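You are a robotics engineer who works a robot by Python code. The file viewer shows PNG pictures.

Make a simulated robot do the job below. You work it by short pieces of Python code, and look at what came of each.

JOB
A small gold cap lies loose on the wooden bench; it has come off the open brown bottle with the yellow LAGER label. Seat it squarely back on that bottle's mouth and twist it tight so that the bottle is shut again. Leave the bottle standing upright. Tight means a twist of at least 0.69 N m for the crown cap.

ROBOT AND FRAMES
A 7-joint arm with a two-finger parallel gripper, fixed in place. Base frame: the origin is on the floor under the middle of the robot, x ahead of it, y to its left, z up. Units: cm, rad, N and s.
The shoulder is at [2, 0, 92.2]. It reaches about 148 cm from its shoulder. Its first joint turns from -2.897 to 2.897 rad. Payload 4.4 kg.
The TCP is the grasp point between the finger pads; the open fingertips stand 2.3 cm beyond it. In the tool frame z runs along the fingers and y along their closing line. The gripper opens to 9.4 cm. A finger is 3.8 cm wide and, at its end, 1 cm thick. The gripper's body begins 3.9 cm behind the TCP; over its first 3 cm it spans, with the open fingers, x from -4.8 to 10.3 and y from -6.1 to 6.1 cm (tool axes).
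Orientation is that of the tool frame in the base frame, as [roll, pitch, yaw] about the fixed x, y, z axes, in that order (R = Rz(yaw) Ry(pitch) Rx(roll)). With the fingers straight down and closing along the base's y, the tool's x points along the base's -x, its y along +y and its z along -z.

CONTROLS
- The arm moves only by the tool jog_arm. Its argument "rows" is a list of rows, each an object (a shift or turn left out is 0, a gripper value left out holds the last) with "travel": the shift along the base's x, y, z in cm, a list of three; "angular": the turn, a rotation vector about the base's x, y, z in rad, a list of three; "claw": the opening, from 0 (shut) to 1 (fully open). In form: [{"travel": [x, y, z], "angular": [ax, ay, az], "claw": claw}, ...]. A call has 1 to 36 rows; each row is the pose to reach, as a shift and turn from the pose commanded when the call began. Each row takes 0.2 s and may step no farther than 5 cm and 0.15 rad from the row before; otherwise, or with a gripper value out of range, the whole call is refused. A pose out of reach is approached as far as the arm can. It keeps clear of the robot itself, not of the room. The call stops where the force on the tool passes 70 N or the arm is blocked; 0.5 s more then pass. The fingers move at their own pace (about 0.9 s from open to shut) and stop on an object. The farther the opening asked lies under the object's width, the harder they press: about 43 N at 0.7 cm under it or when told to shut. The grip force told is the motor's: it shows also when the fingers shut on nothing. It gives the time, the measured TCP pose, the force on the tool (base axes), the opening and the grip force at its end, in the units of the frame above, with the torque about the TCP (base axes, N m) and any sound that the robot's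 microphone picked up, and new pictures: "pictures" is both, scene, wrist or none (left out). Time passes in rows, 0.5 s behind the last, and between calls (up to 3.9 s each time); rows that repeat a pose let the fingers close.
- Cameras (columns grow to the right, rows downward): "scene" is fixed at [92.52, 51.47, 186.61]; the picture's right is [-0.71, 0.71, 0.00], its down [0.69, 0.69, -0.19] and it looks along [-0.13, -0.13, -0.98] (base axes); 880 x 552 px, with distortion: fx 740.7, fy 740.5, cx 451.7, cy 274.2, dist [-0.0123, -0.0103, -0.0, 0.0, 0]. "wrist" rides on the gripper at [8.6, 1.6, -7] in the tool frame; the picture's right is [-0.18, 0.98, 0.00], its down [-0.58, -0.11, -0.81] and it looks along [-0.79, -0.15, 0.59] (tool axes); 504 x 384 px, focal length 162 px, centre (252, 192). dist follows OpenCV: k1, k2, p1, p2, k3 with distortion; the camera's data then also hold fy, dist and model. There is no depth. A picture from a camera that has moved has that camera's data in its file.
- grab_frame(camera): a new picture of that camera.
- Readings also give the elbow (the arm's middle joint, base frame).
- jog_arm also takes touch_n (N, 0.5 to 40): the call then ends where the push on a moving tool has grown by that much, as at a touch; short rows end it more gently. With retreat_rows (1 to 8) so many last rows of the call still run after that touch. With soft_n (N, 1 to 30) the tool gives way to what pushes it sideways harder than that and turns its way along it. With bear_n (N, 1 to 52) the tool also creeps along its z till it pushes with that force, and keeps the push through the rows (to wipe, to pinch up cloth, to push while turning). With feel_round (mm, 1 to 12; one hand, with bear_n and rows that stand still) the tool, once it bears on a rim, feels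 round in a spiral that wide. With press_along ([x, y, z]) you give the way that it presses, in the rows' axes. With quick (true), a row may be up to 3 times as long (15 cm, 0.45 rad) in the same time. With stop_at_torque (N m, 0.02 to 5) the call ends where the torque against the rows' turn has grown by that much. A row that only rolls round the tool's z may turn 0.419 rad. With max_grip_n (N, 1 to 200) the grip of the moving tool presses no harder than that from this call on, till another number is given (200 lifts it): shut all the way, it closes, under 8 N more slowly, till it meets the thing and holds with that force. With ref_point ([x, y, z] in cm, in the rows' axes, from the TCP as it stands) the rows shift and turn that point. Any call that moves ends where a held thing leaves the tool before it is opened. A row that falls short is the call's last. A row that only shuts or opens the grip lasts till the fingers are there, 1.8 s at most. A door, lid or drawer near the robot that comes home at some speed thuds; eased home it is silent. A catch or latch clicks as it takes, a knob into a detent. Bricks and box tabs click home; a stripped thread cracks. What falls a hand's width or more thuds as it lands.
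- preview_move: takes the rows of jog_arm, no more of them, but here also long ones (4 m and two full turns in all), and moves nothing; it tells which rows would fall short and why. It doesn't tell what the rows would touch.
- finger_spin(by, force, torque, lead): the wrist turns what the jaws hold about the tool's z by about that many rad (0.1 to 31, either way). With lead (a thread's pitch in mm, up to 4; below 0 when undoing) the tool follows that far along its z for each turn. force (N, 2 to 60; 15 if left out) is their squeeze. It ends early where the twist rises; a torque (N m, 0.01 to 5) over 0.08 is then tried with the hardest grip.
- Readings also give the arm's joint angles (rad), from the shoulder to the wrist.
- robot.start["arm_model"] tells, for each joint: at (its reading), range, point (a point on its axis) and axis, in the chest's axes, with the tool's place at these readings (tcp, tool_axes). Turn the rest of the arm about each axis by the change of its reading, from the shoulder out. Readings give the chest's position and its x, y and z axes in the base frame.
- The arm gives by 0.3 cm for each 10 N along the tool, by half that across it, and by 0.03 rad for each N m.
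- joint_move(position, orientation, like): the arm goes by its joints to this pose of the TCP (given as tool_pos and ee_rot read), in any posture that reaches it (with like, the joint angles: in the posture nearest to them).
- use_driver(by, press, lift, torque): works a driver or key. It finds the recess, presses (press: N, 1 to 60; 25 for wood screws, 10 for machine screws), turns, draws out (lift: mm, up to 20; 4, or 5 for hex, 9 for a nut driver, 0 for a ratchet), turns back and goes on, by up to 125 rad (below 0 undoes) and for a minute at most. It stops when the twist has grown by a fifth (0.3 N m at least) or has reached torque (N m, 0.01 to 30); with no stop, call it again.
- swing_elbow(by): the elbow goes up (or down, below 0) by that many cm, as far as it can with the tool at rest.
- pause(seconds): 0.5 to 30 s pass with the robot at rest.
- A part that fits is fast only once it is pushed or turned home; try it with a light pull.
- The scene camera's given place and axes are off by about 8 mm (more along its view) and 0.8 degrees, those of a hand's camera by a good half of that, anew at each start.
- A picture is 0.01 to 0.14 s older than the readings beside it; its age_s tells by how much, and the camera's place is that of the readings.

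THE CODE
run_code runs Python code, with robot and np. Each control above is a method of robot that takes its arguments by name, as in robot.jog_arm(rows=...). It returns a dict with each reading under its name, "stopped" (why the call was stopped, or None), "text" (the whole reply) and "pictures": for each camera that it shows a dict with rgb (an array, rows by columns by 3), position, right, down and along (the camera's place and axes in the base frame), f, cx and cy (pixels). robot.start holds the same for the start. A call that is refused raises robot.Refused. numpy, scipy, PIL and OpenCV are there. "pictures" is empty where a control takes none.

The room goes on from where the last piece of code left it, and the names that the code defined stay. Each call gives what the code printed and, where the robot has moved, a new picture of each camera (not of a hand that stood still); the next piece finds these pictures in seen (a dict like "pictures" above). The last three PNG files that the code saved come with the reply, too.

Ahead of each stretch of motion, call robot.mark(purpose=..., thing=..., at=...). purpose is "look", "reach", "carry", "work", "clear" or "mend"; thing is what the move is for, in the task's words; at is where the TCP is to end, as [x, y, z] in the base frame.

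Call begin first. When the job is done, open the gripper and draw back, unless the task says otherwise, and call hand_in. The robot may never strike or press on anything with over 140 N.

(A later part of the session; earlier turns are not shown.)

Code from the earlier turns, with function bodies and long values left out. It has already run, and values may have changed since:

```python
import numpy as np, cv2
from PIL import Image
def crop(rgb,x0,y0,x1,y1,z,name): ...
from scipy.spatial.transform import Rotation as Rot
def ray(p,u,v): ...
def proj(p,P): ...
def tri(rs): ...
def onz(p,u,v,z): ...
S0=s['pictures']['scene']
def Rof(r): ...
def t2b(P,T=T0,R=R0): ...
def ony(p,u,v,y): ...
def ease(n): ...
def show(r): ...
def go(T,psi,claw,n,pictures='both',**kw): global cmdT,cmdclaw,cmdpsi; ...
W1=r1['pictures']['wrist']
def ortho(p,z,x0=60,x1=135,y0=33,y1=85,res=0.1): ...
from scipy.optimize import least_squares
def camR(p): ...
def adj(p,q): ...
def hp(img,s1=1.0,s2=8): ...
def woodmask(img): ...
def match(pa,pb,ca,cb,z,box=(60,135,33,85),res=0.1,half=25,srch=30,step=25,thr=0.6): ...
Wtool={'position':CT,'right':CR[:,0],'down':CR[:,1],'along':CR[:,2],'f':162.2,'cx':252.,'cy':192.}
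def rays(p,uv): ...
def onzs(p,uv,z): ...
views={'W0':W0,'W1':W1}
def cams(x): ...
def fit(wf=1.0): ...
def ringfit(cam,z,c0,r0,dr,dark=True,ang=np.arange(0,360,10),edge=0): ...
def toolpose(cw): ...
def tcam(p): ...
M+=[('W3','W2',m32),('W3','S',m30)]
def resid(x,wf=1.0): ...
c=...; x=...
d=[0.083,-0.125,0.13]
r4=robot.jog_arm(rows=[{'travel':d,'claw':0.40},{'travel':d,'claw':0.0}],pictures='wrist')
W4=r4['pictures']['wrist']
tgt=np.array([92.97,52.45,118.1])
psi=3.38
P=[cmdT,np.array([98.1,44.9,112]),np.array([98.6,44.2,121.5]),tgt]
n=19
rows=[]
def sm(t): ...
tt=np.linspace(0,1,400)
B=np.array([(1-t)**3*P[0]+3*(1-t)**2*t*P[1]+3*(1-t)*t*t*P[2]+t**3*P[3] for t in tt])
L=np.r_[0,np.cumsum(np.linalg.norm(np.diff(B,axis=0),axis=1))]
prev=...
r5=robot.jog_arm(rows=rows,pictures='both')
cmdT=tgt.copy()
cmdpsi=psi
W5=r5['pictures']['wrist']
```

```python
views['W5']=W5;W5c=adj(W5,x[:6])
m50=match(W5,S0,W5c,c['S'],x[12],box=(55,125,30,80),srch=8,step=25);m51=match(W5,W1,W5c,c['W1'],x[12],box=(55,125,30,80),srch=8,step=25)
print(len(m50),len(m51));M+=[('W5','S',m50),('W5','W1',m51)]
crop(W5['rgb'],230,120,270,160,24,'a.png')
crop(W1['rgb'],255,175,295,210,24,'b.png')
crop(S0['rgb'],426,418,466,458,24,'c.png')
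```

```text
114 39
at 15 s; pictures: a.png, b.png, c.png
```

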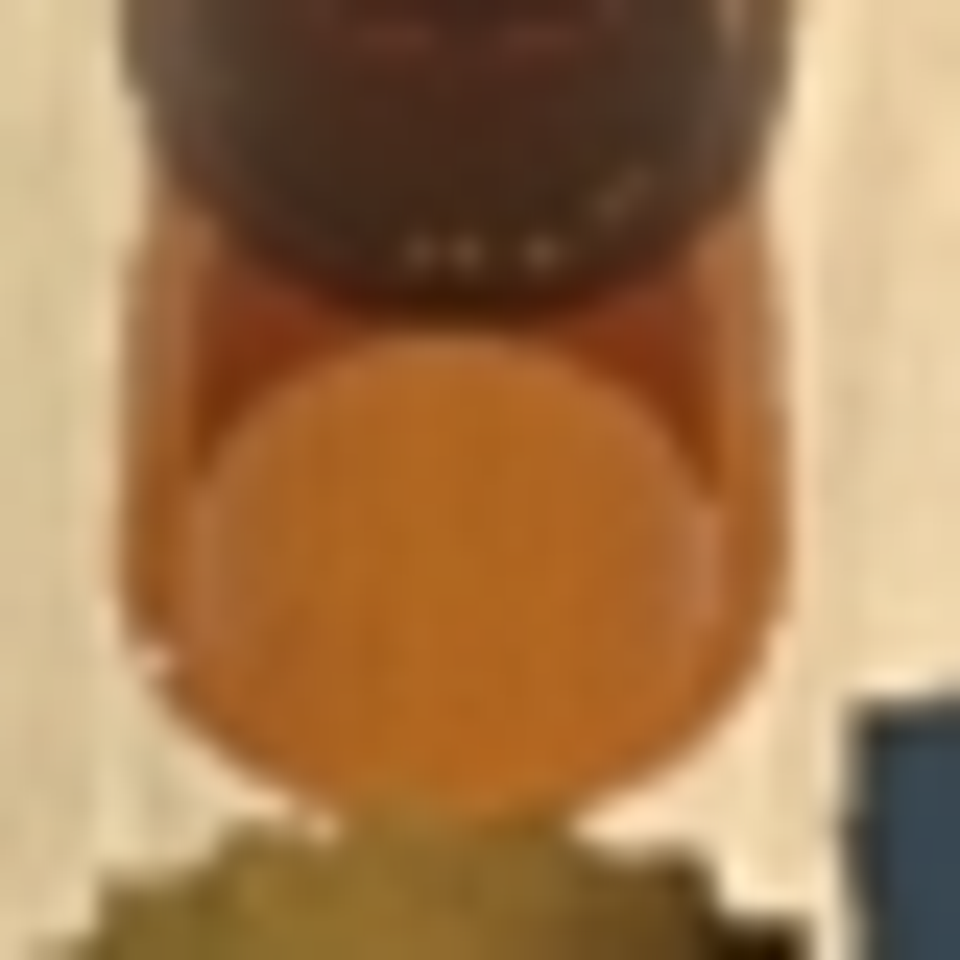

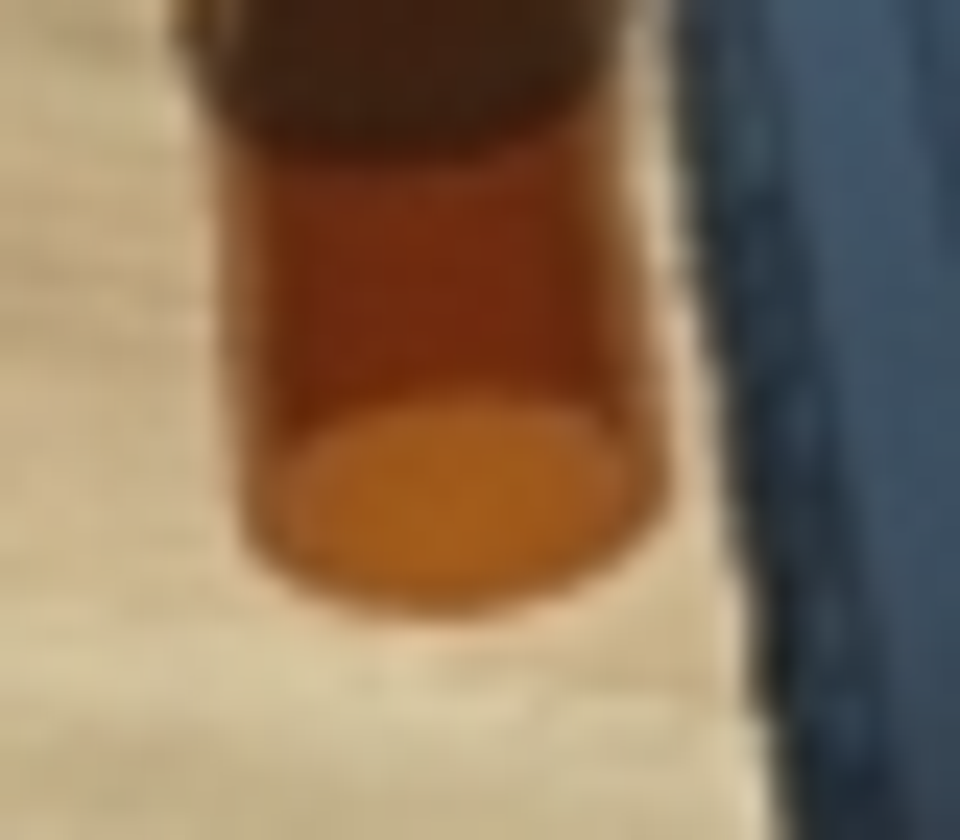

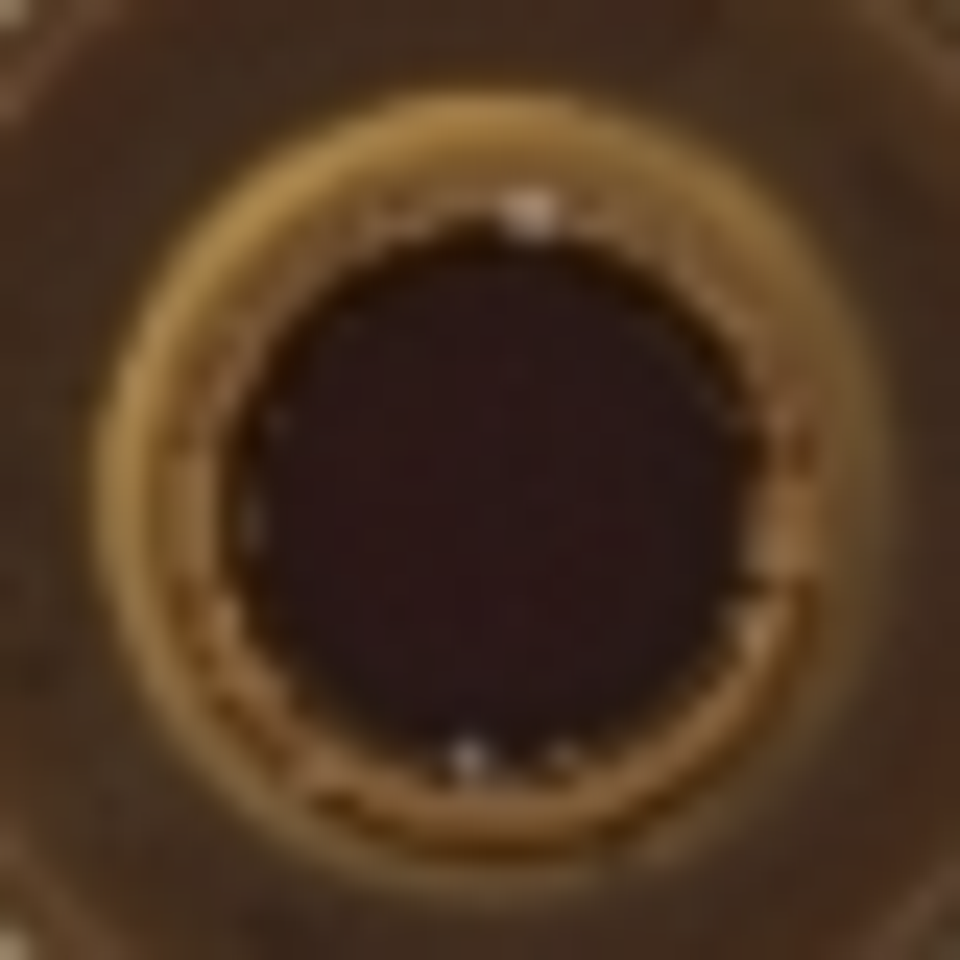

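```python
o5=np.array([(118,560),(135,650),(190,730),(250,785),(300,808),(600,812),(660,775),(730,715),(775,640),(793,560)])/24+[230,120]
i5=np.array([(200,470),(250,395),(330,350),(440,330),(560,350),(650,405),(710,480)])/24+[230,120]
o1=np.array([(240,510),(265,565),(330,605),(430,622),(520,605),(600,570),(660,520),(672,480)])/24+[255,175]
i1=np.array([(290,450),(350,415),(470,392),(570,400),(620,430)])/24+[255,175]
def circ(cam,o,i,z):
    Po=onzs(cam,o,z)[:,:2];Pi=onzs(cam,i,z)[:,:2]
    f=lambda q:np.r_[np.linalg.norm(Po-q[:2],axis=1)-q[2],np.linalg.norm(Pi-q[:2],axis=1)-q[3],(q[2]-q[3]-0.2)*1]
    r=least_squares(f,[*np.r_[Po,Pi].mean(0),1.3,1.1]);return r.x,np.std(r.fun)
q5,e5=circ(W5c,o5,i5,112.7);q1,e1=circ(c['W1'],o1,i1,112.7);print(q5,e5,q1,e1)
mouthobs=[('S',(446.4,439.5)),('W1',proj(c['W1'],[*q1[:2],112.7])[0]),('W5',proj(W5c,[*q5[:2],112.7])[0])]
for touchw,wf in [(0.01,1),(1,0.01),(1,1)]:
    x=fit(wf);c=cams(x);Wt=adj(Wtool,x[:6]);Tt,Rt=toolpose(c['W5'])
    W5t=tcam(W5)
    T3,R3=toolpose(c['W3']);zc=((x[15:18]-T3)@R3)[2]+0.06
    P=onz(W5t,190+466/8,85+719/8,zc);Pc,rr,e=ringfit(W5t,zc,P,0.85,0.15)
    print('==> T',Tt,Rot.from_matrix(Rt).as_euler('xyz'),'mouth in tool',(x[18:21]-Tt)@Rt,'cap in tool',Pc,rr,e, 'base offset',x[18:21]-(Tt+Rt@Pc));print()
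```

```text
[93.2332 52.4309  1.2324  1.0255] 0.01138672994138578 [93.0382 52.3459  1.246   1.0716] 0.025304836727143377
qW [ 0.2214 -0.7073 -0.0621  0.0019  0.0008  0.0031] [0.041  0.0543 0.0714 0.0015 0.0028 0.0022]
qS [ 0.2791 -0.0557  2.3109  0.0093  0.0067 -0.0107]
z 89.8316879413052 0.09363442156248171 finger [1.8406 2.2836]
cap [97.8863 45.1153 90.4902] [0.0485 0.0559 0.0965] mouth [ 92.9463  52.4653 112.4205] [0.0686 0.0597 0.1011]
noise [ 0.0214  0.0004 -0.0161  0.0003  0.0029 -0.0016  0.0314 -0.1162  0.0246 -0.     -0.0033  0.0013 -0.0845  0.0223 -0.0098  0.      0.0032 -0.0017
  0.0369 -0.037   0.038   0.0004  0.0012 -0.0018 -0.0027  0.1176 -0.0722 -0.0004 -0.0037  0.0039]
median 0.19257258418397294 [-0.4 -0.8  0.1  0.3 -0.3  0.1 -0.6 -0.3  0.8 -0.3  0.6  0.  -0.1  0.6 -0.1  0.  -0.   0.2  0.2  0.  -0.1 -0.1 -0.2 -0.   0.1 -0.1 -0.2  0.1]
==> T [ 92.9283  52.4245 118.0383] [-3.1392  0.0008  0.2345] mouth in tool [ 0.0315 -0.0218  5.6178] cap in tool [ 0.0058 -0.0393  1.9007] 0.8412771575639261 0.015719419894819883 base offset [ 0.0241 -0.0029 -3.7172]

qW [ 0.2123 -0.548  -0.1965  0.0019  0.0008  0.003 ] [0.0639 0.0529 0.0685 0.0015 0.0035 0.0028]
qS [ 0.2798 -0.09    2.0754  0.0093  0.0066 -0.0106]
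z 90.02821201931526 0.05957845669278406 finger [1.8998 2.3   ]
cap [97.8972 45.113  90.6871] [0.0664 0.0686 0.0648] mouth [ 92.9546  52.4677 112.6261] [0.0852 0.0688 0.0788]
noise [ 0.0201  0.0059 -0.0129  0.      0.0028 -0.0015  0.0314 -0.1105  0.0243 -0.     -0.0033  0.0014 -0.0842  0.0196 -0.0039  0.      0.0032 -0.0016
  0.0372 -0.0399  0.0446  0.0005  0.0011 -0.0017  0.0038  0.1211 -0.073  -0.0004 -0.0037  0.004 ]
median 0.18596119963796 [ 0.  -0.   0.  -0.  -0.  -0.  -0.  -0.   0.  -0.   0.  -0.  -0.  -0.  -0.1  0.  -0.   0.2  0.2  0.1 -0.1 -0.1 -0.2 -0.   0.1 -0.1 -0.2  0.1]
==> T [ 92.9272  52.4175 118.0416] [-3.1393  0.0008  0.2344] mouth in tool [ 0.0427 -0.0299  5.4156] cap in tool [ 0.0158 -0.0472  1.697 ] 0.8418493838593211 0.01574139867577115 base offset [ 0.0253 -0.0029 -3.7186]

qW [ 0.2445 -0.6071 -0.1985  0.0019 -0.0009  0.0042] [0.0401 0.0359 0.0456 0.0015 0.0027 0.0022]
qS [ 0.2554 -0.0553  2.2116  0.0094  0.0068 -0.0085]
z 90.01668872079854 0.0561437311247408 finger [1.8414 2.2117]
cap [97.9082 45.0707 90.6729] [0.0476 0.053  0.0618] mouth [ 92.9864  52.4317 112.5811] [0.0667 0.0582 0.0772]
noise [ 0.0236  0.0018 -0.0036  0.      0.0026 -0.0016  0.0262 -0.1157  0.036  -0.     -0.0034  0.0014 -0.0903  0.0363 -0.0092 -0.0001  0.0032 -0.0015
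  0.0312 -0.0244  0.0388  0.      0.0011 -0.0016  0.0269  0.1219 -0.0519 -0.0005 -0.0036  0.0042]
median 0.1912185557188995 [ 0.1 -1.   0.5 -0.1 -0.9 -0.2 -0.9 -0.8  1.1 -0.5  0.8 -0.4 -0.5  0.3 -0.1 -0.  -0.   0.2  0.2  0.  -0.1 -0.1 -0.2 -0.   0.1 -0.1 -0.2  0.1]
==> T [ 92.9108  52.3927 118.0301] [-3.1394  0.0009  0.2344] mouth in tool [ 0.0874 -0.0086  5.4489] cap in tool [ 0.0653 -0.0246  1.7308] 0.8407749412089789 0.015520239944960771 base offset [ 0.0202 -0.0034 -3.7182]
at 15 s; pictures: none, as the robot has not moved
```

```python
rows=[{'travel':[0.02,0,-z]} for z in (0.45,0.95,1.45,1.95,2.4,2.75,3.0,3.2,3.35,3.5,3.65,3.8,3.95,4.1)]
r6=robot.jog_arm(rows=rows,touch_n=5,pictures='wrist');show(r6)
W6=r6['pictures']['wrist'];crop(W6['rgb'],190,85,310,205,8,'a.png')
```

```text
{'stopped': "stopped in row 12: the force on the tool changed by as much as was asked; the commanded pose now lies on the row's line, as far along as the tool got", 'time': 17.9, 'tool_pos': [92.88, 52.42, 114.71], 'ee_rot': [-3.139, -0.001, 0.237], 'contact_force': [-0.4, -0.3, -0.8], 'ft_torque': [-0.05, 0.03, 0.0], 'opening': 2.95, 'gripper_force': 43.4, 'joint angles': [-0.522, 0.546, 0.168, 1.112, 0.002, 1.314, -2.857], 'elbow': [39.87, 21.61, 143.68], "joints allow a turn about the tool's z of": [5.76, 0.0], 'stopped in row 12': "the force on the tool changed by as much as was asked; the commanded pose now lies on the row's line, as far along as the tool got"}
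at 18 s; pictures: scene, wrist, a.png
```

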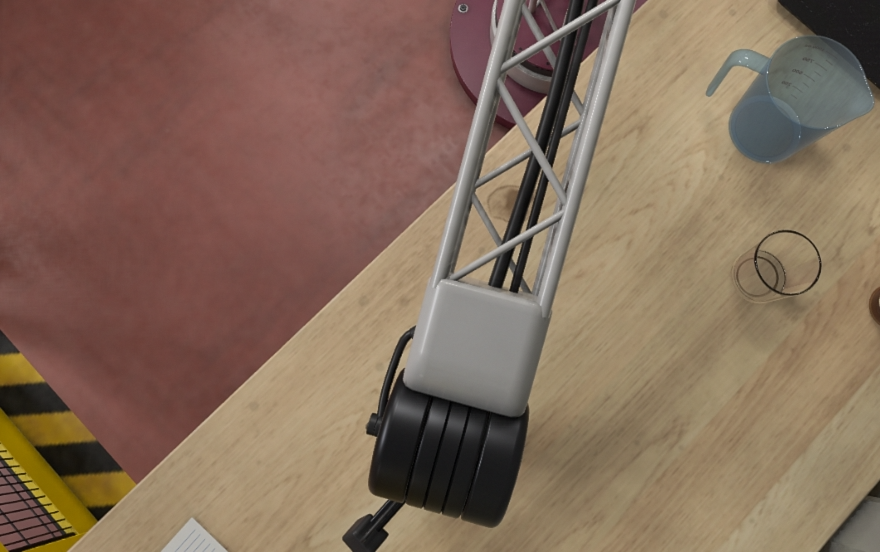

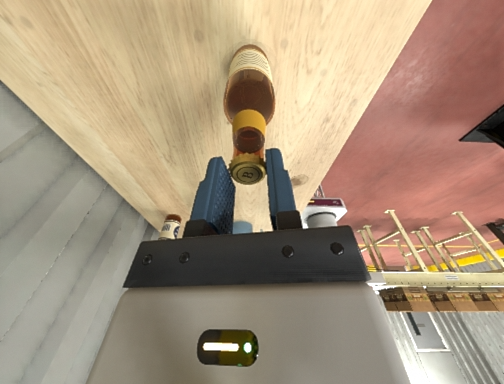

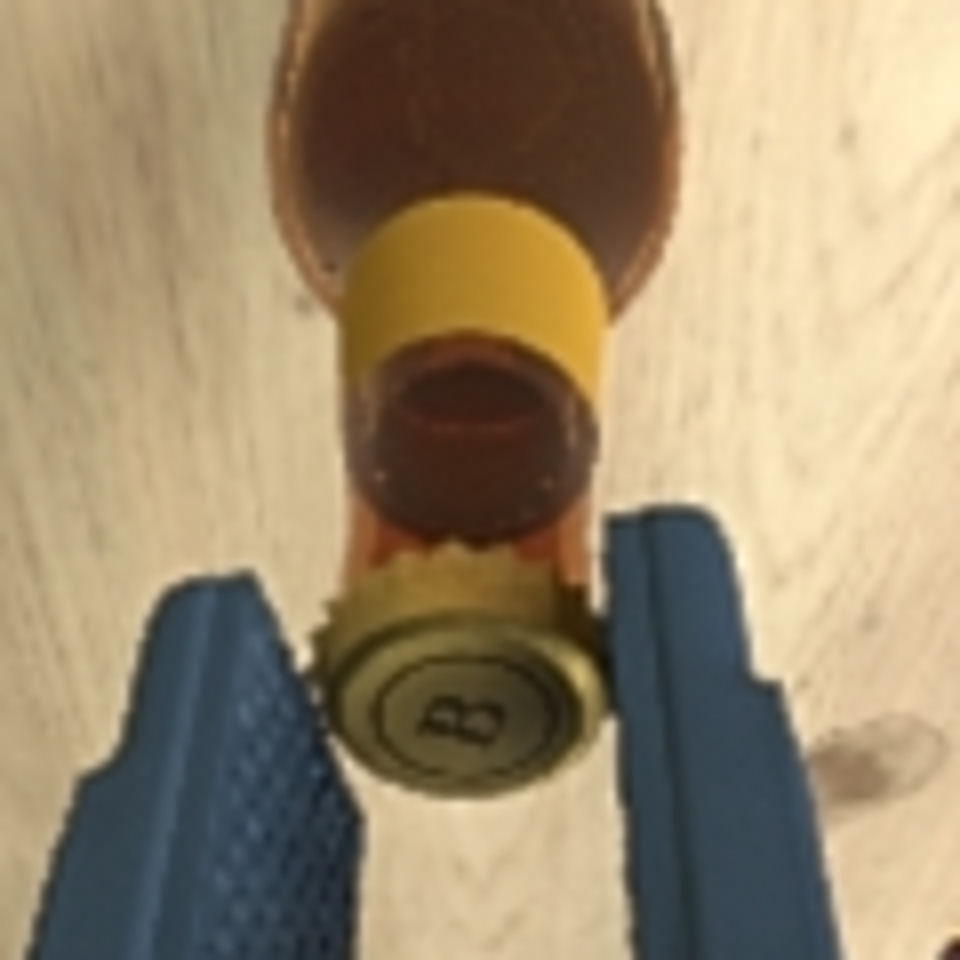

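```python
robot.mark(purpose='work',thing='gold cap on the LAGER bottle',at=[92.9,52.42,114.4])
steps=[0.0,0.02,0.05,0.09,0.13]+[0.16]*29+[0.12,0.06]
ang=np.cumsum(steps);print(ang[-1])
rows=[{'angular':[0,0,-float(a)]} for a in ang]
r7=robot.jog_arm(rows=rows,bear_n=30,stop_at_torque=0.22,pictures='both');show(r7);print(r7['text'])
W7=r7['pictures']['wrist'];crop(W7['rgb'],180,35,320,205,6,'a.png')
```

```text
5.110000000000002
{'stopped': 'stopped in row 13: the torque grew by the amount asked; the commanded pose is now the measured one', 'time': 21.1, 'tool_pos': [93.01, 52.6, 114.33], 'ee_rot': [-3.134, 0.002, -1.15], 'contact_force': [0.7, 0.1, 1.5], 'ft_torque': [-0.02, 0.06, 0.03], 'opening': 2.93, 'gripper_force': 42.5, 'joint angles': [-0.524, 0.541, 0.18, 1.11, 0.0, 1.306, -1.466], 'elbow': [39.63, 21.5, 143.22], "joints allow a turn about the tool's z of": [4.363, -1.396], 'stopped in row 13': 'the torque grew by the amount asked; the commanded pose is now the measured one'}
time: 21.1
tool_pos: [93.01, 52.6, 114.33]
ee_rot: [-3.134, 0.002, -1.15]
contact_force: [0.7, 0.1, 1.5]
ft_torque: [-0.02, 0.06, 0.03]
opening: 2.93
gripper_force: 42.5
joint angles: [-0.524, 0.541, 0.18, 1.11, 0.0, 1.306, -1.466]
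elbow: [39.63, 21.5, 143.22]
joints allow a turn about the tool's z of: [4.363, -1.396]
chest position: [-0.04, -0.09, 92.13]
chest axes: [[1.0, 0.0, 0.0], [0.0, 1.0, 0.0], [0.0, 0.0, 1.0]]
stopped in row 13: the torque grew by the amount asked; the commanded pose is now the measured one
at 21 s; pictures: scene, wrist, a.png
```

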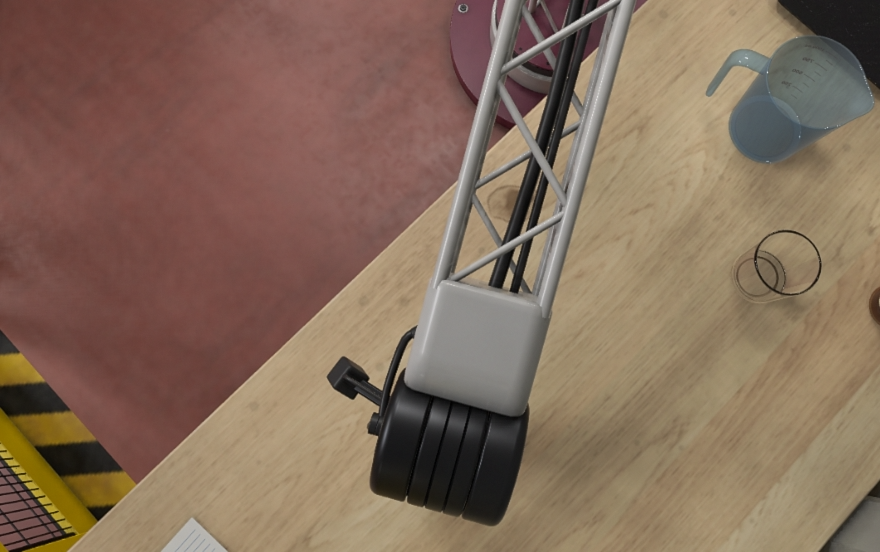

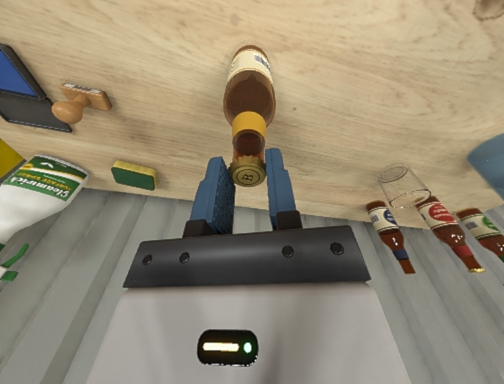

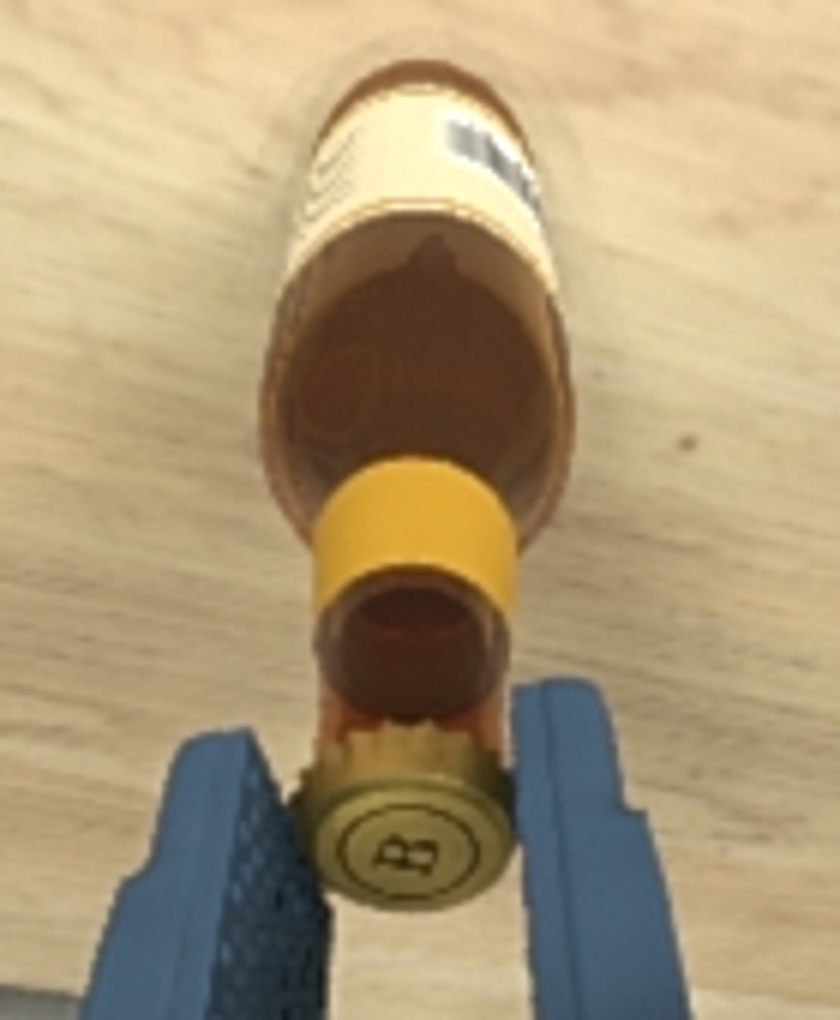

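```python
def unwrap(cam,cxy,r=3.0,z0=90.5,z1=99.5):
    A,Z=np.meshgrid(np.radians(np.arange(-200,100,0.3)),np.arange(z1,z0,-0.04))
    P=np.stack([cxy[0]+r*np.cos(A).ravel(),cxy[1]+r*np.sin(A).ravel(),Z.ravel()],1)
    uv=(proj(cam,P)-0.5).astype(np.float32).reshape(A.shape+(2,))
    im=cv2.remap(cam['rgb'],uv[...,0],uv[...,1],cv2.INTER_CUBIC)
    n=np.stack([np.cos(A),np.sin(A)],-1);v=cam['position'][:2]-cxy
    im[(n@v)<r]=0
    return im
bxy=x[18:20]
W7c=adj(W7,x[:6]);W6c=adj(W6,x[:6])
Image.fromarray(np.vstack([unwrap(k,bxy) for k in (c['W0'],c['W1'],W6c,W7c)])).save('a.png')
def capstate(W):
    Wk=tcam(W);out=[]
    for zc in (1.7,1.55):
        P=onz(Wk,248.3,176,zc);out.append(ringfit(Wk,zc,P,0.85,0.2))
    return out
print(capstate(W6));print(capstate(W7))
Image.fromarray(np.hstack([cv2.resize(k['rgb'][135:200,215:285],None,fx=8,fy=8,interpolation=cv2.INTER_CUBIC) for k in (W6,W7)])).save('b.png')
print(toolpose(W6c)[0],toolpose(W7c)[0],Rot.from_matrix(toolpose(W7c)[1]).as_euler('xyz'))
```

```text
[(array([ 0.0927, -0.0187,  1.7   ]), np.float64(0.8399264435018915), np.float64(0.014637172615684053)), (array([0.2528, 0.0169, 1.55  ]), np.float64(0.8243715496973438), np.float64(0.014118693472178076))]
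[(array([-0.174 , -0.0806,  1.7   ]), np.float64(0.8717078340781654), np.float64(0.012225059205105708)), (array([-0.008 , -0.0452,  1.55  ]), np.float64(0.8557945188657381), np.float64(0.011792897078139518))]
[ 92.9512  52.4841 114.7604] [ 93.0385  52.3341 114.4067] [-3.1347 -0.0005 -1.1532]
at 21 s; pictures: a.png, b.png
```

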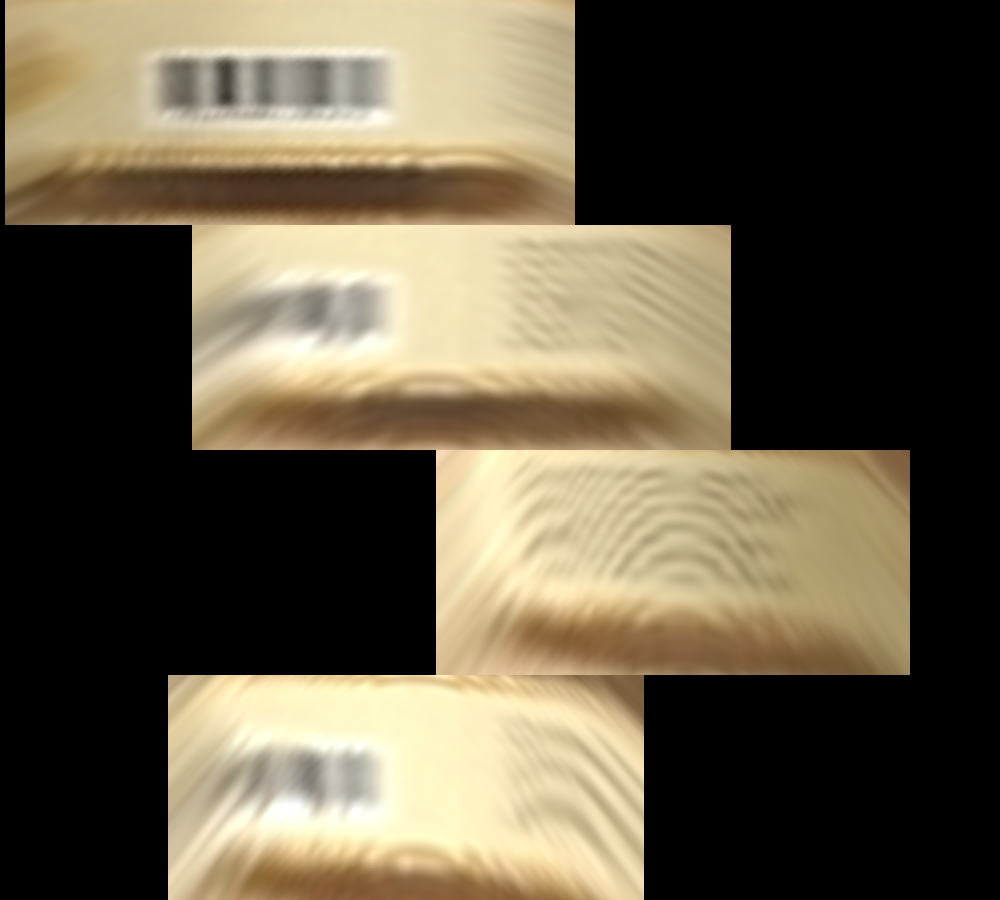

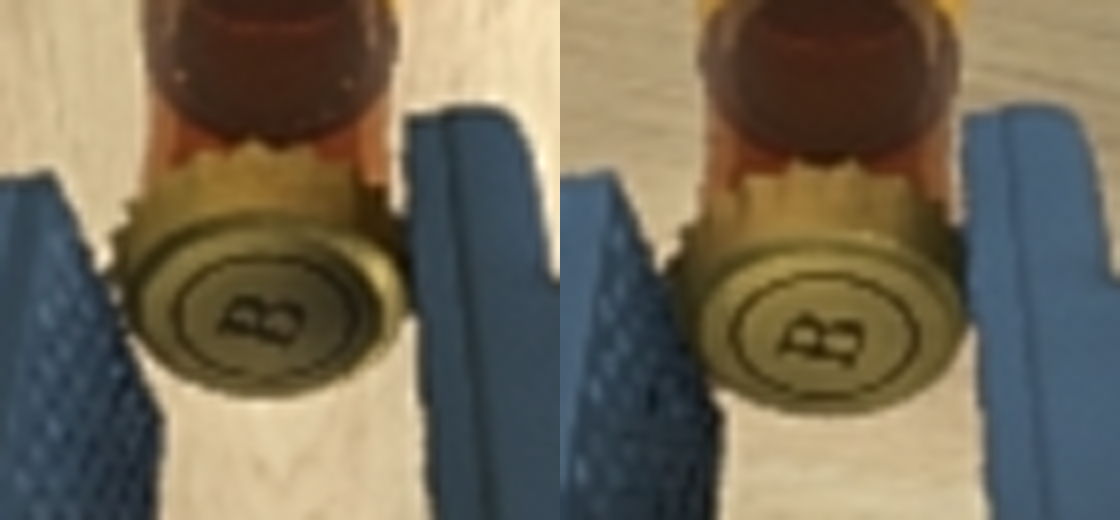

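```python
steps=[0.0,0.005,0.01,0.02,0.03]+[0.04]*12+[0.02]
ang=np.cumsum(steps);print(ang[-1])
rows=[{'angular':[0,0,-float(a)]} for a in ang]
r8=robot.jog_arm(rows=rows,bear_n=45,stop_at_torque=0.82,pictures='both');print(r8['text'])
W8=r8['pictures']['wrist'];W8c=adj(W8,x[:6])
Image.fromarray(np.vstack([unwrap(k,bxy) for k in (c['W0'],W7c,W8c)])).save('a.png')
Image.fromarray(np.hstack([cv2.resize(k['rgb'][135:200,215:285],None,fx=8,fy=8,interpolation=cv2.INTER_CUBIC) for k in (W7,W8)])).save('b.png')
```

```text
0.565
time: 26.9
tool_pos: [92.96, 52.4, 111.6]
ee_rot: [-3.133, 0.003, -1.7]
contact_force: [-1.6, -1.8, 46.1]
ft_torque: [-0.03, 0.16, 0.54]
opening: 2.99
gripper_force: 43.5
joint angles: [-0.522, 0.541, 0.201, 1.127, -0.002, 1.264, -0.918]
elbow: [40.08, 21.72, 142.79]
joints allow a turn about the tool's z of: [3.84, -2.094]
chest position: [-0.07, -0.11, 92.13]
chest axes: [[1.0, 0.0, 0.0004], [0.0, 1.0, 0.0002], [-0.0004, -0.0002, 1.0]]
at 27 s; pictures: scene, wrist, a.png, b.png
```

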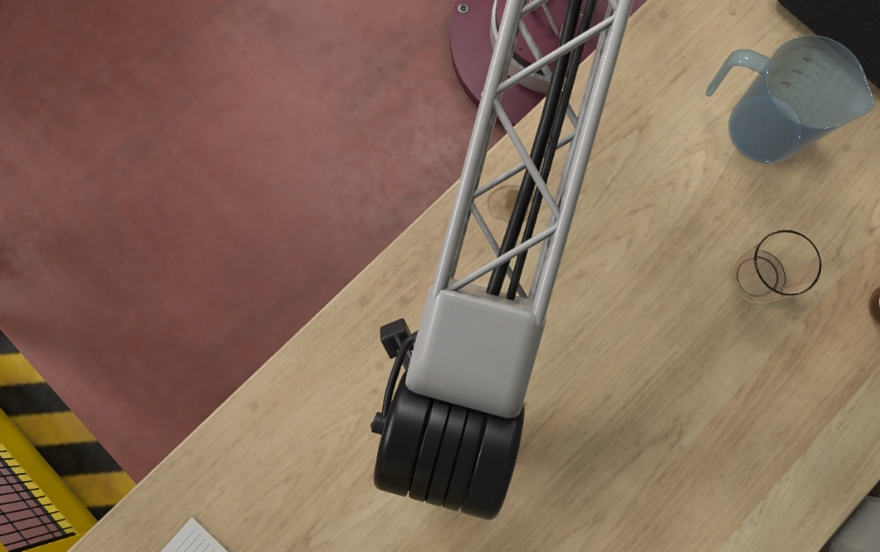

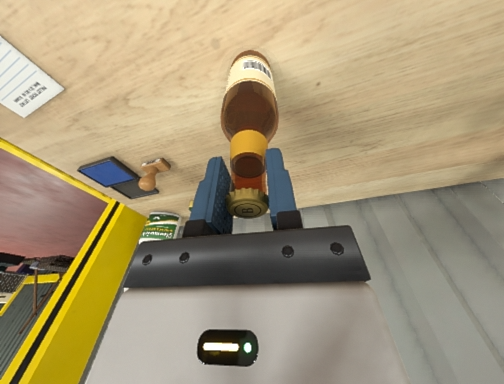

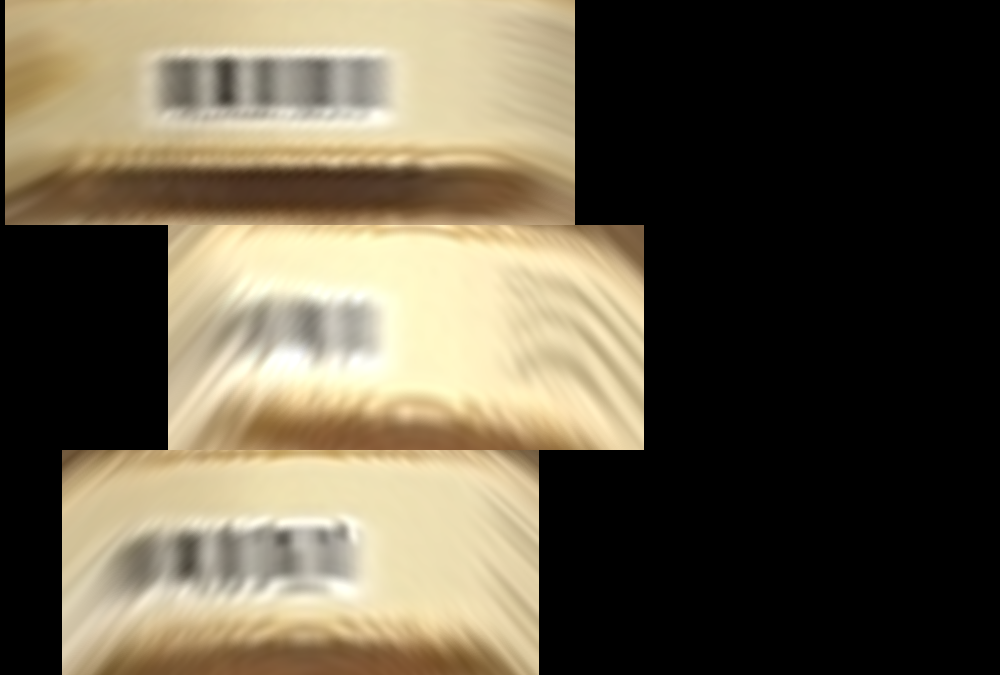

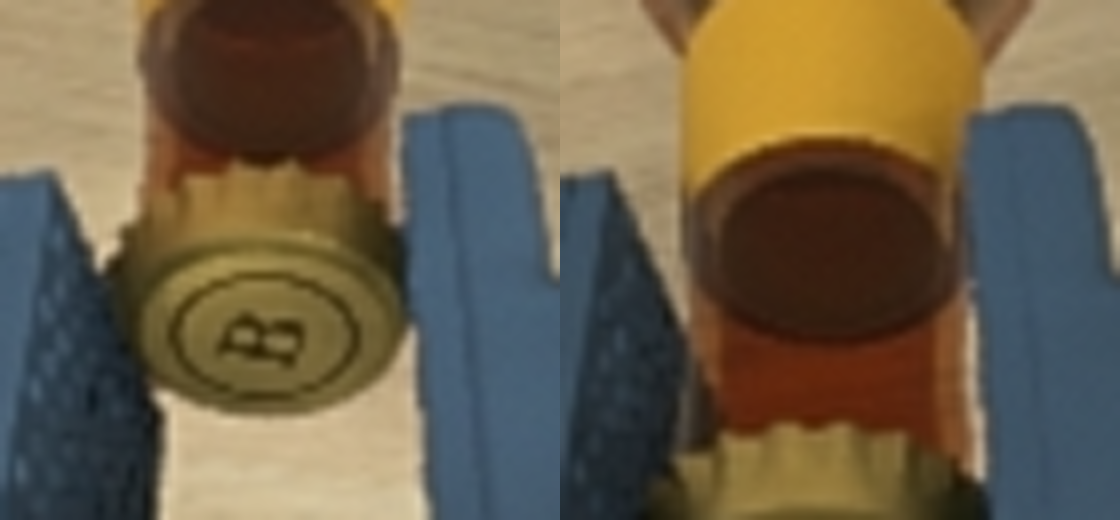

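```python
crop(W8['rgb'],185,110,315,245,7,'a.png')
def captop(W,z,cx,cy=0,half=1.8,res=0.01):
    k=tcam(W);g=np.arange(-half,half,res);Y,X=np.meshgrid(g+cy,cx-g)
    uv=(proj(k,np.stack([X.ravel(),Y.ravel(),np.full(X.size,z)],1))-0.5).astype(np.float32).reshape(X.shape+(2,))
    return cv2.remap(W['rgb'],uv[...,0],uv[...,1],cv2.INTER_CUBIC)
k=tcam(W8)
for z in (-1.4,-1.3,-1.2,-1.1):
    print(ringfit(k,z,onz(k,247.5,209.5,z),0.85,0.2))
Image.fromarray(np.hstack([captop(W6,1.7,0.09),captop(W7,1.47,0.08),captop(W8,-1.25,0.05)])).save('b.png')
# bottle profile from side views
def side(cam,cxy,res=0.025):
    v=cam['position'][:2]-cxy;v/=np.linalg.norm(v);t=np.array([-v[1],v[0]])
    Sx,Z=np.meshgrid(np.arange(-4,4,res),np.arange(114,89,-res))
    P=np.stack([cxy[0]+t[0]*Sx.ravel(),cxy[1]+t[1]*Sx.ravel(),Z.ravel()],1)
    uv=(proj(cam,P)-0.5).astype(np.float32).reshape(Sx.shape+(2,))
    im=cv2.remap(cam['rgb'],uv[...,0],uv[...,1],cv2.INTER_CUBIC)
    for z in range(90,114,2): 
        i=int((114-z)/res);im[i,:25]=255;cv2.putText(im,str(z),(27,i+4),0,0.4,(0,0,255))
    for q in (-1.5,1.5): im[::6,int((4+q)/res)]=(0,255,0)
    return im
Image.fromarray(np.hstack([side(k,bxy) for k in (c['W0'],c['W1'],c['W5'],W8c)])).save('c.png')
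```

```text
(array([ 0.083 , -0.0191, -1.4   ]), np.float64(0.8389218959867887), np.float64(0.016041380647223227))
(array([-0.0876, -0.0557, -1.3   ]), np.float64(0.8547651391201563), np.float64(0.016041379362572983))
(array([-0.2598, -0.0929, -1.2   ]), np.float64(0.8708662991280528), np.float64(0.016492951529422373))
(array([-0.4298, -0.1311, -1.1   ]), np.float64(0.8866566686209112), np.float64(0.01696864249563023))
at 27 s; pictures: a.png, b.png, c.png
```

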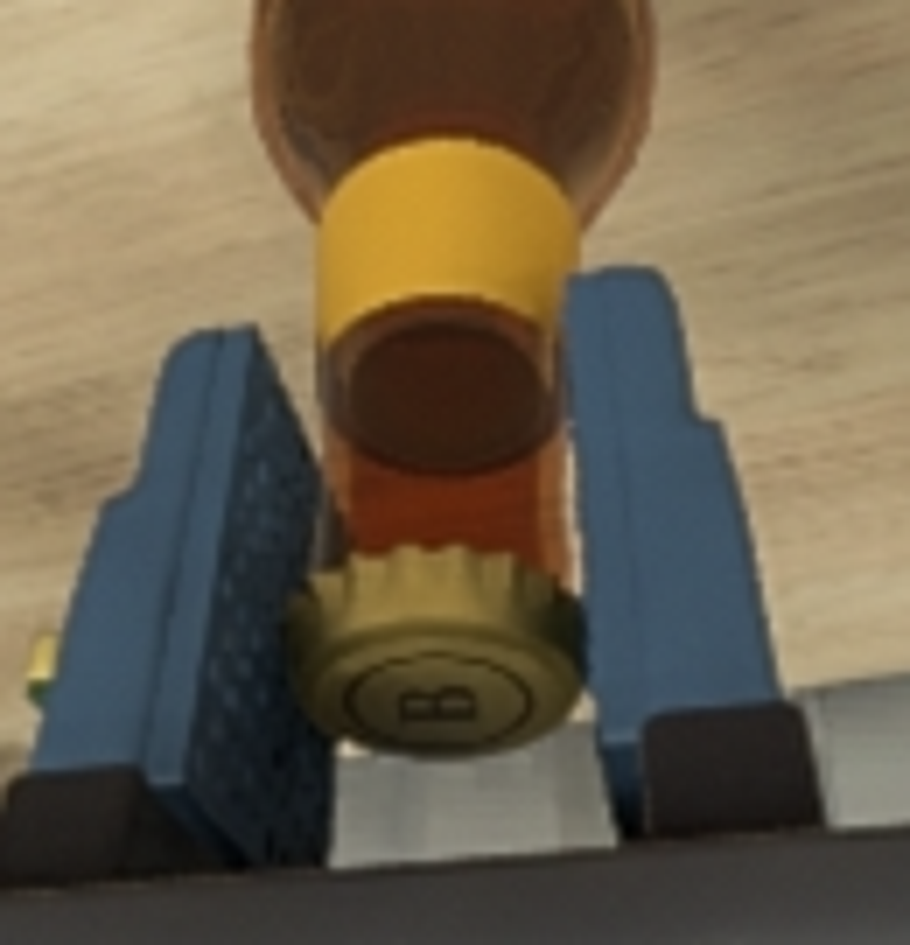

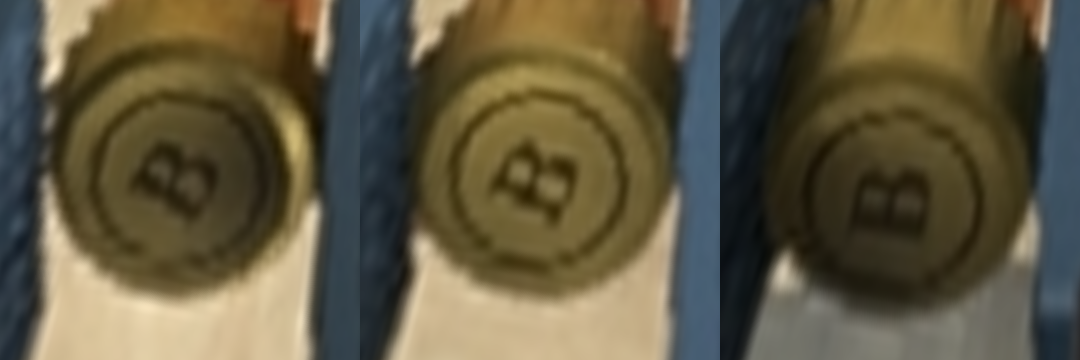

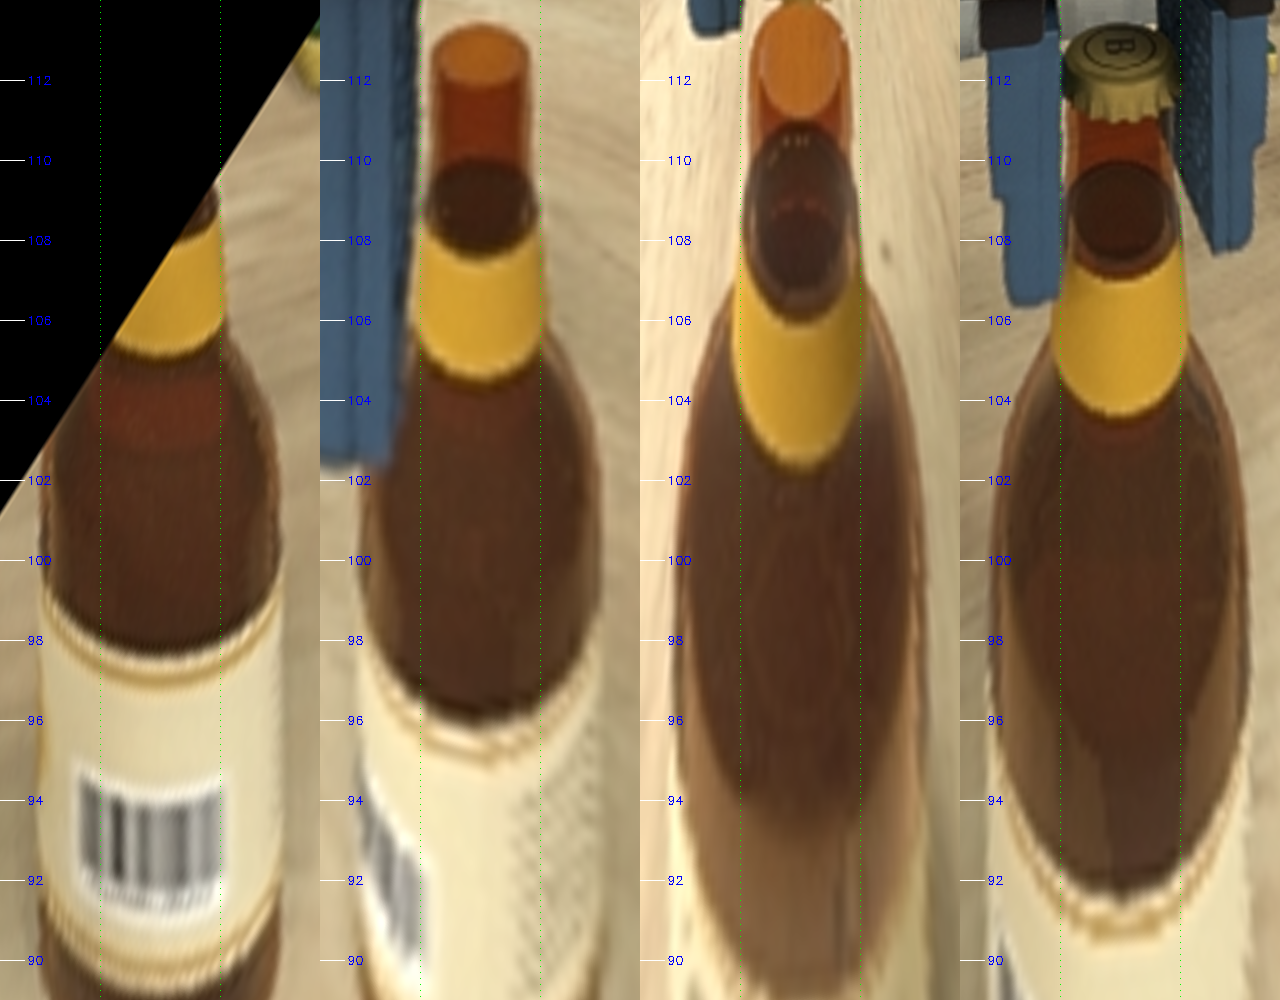

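```python
g=robot.grab_frame(camera='wrist');print(g['text']);W8b=g['pictures']['wrist']
k=tcam(W8b)
def onx(p,u,v,xx):
    o,d=ray(p,u,v);return o+d*(xx-o[0])/d[0]
for nm,(a,b) in {'L tip':(255,325),'L pad top':(185,785),'R tip':(565,277),'R pad top':(598,742),'R carrier':(645,715)}.items():
    print(nm,onx(k,185+a/7,110+b/7,1.85))
Z=12;x0,y0=215,140
im=cv2.resize(W8b['rgb'][y0:y0+90,x0:x0+70],None,fx=Z,fy=Z,interpolation=cv2.INTER_CUBIC);im2=im.copy()
for r_,z_,col in [(1.495,2.25,(0,255,0)),(1.35,2.25,(255,0,255)),(1.6,-0.75,(0,255,255)),(1.45,-1.25,(255,0,0))]:
    a=np.radians(np.arange(0,360,4));uv=(proj(k,np.stack([0.07+r_*np.cos(a),-0.02+r_*np.sin(a),np.full(a.size,z_)],1))-[x0,y0])*Z
    for u,v in uv: cv2.circle(im2,(int(u),int(v)),1,col,-1)
Image.fromarray(np.hstack([im,im2])).save('a.png')
Image.fromarray(np.vstack([cv2.resize(w['rgb'][0:290],None,fx=2.2,fy=2.2,interpolation=cv2.INTER_CUBIC) for w in (W1,W6)])).save('b.png')
crop(S0['rgb'],660,0,880,340,3,'c.png')
```

```text
taken
L tip [ 1.85   -1.5865  2.1774]
L pad top [ 1.85   -1.5576 -2.9028]
R tip [1.85   1.5627 2.1845]
R pad top [ 1.85    1.5247 -2.8606]
R carrier [ 1.85    1.8723 -2.6811]
at 27 s; pictures: a.png, b.png, c.png
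```

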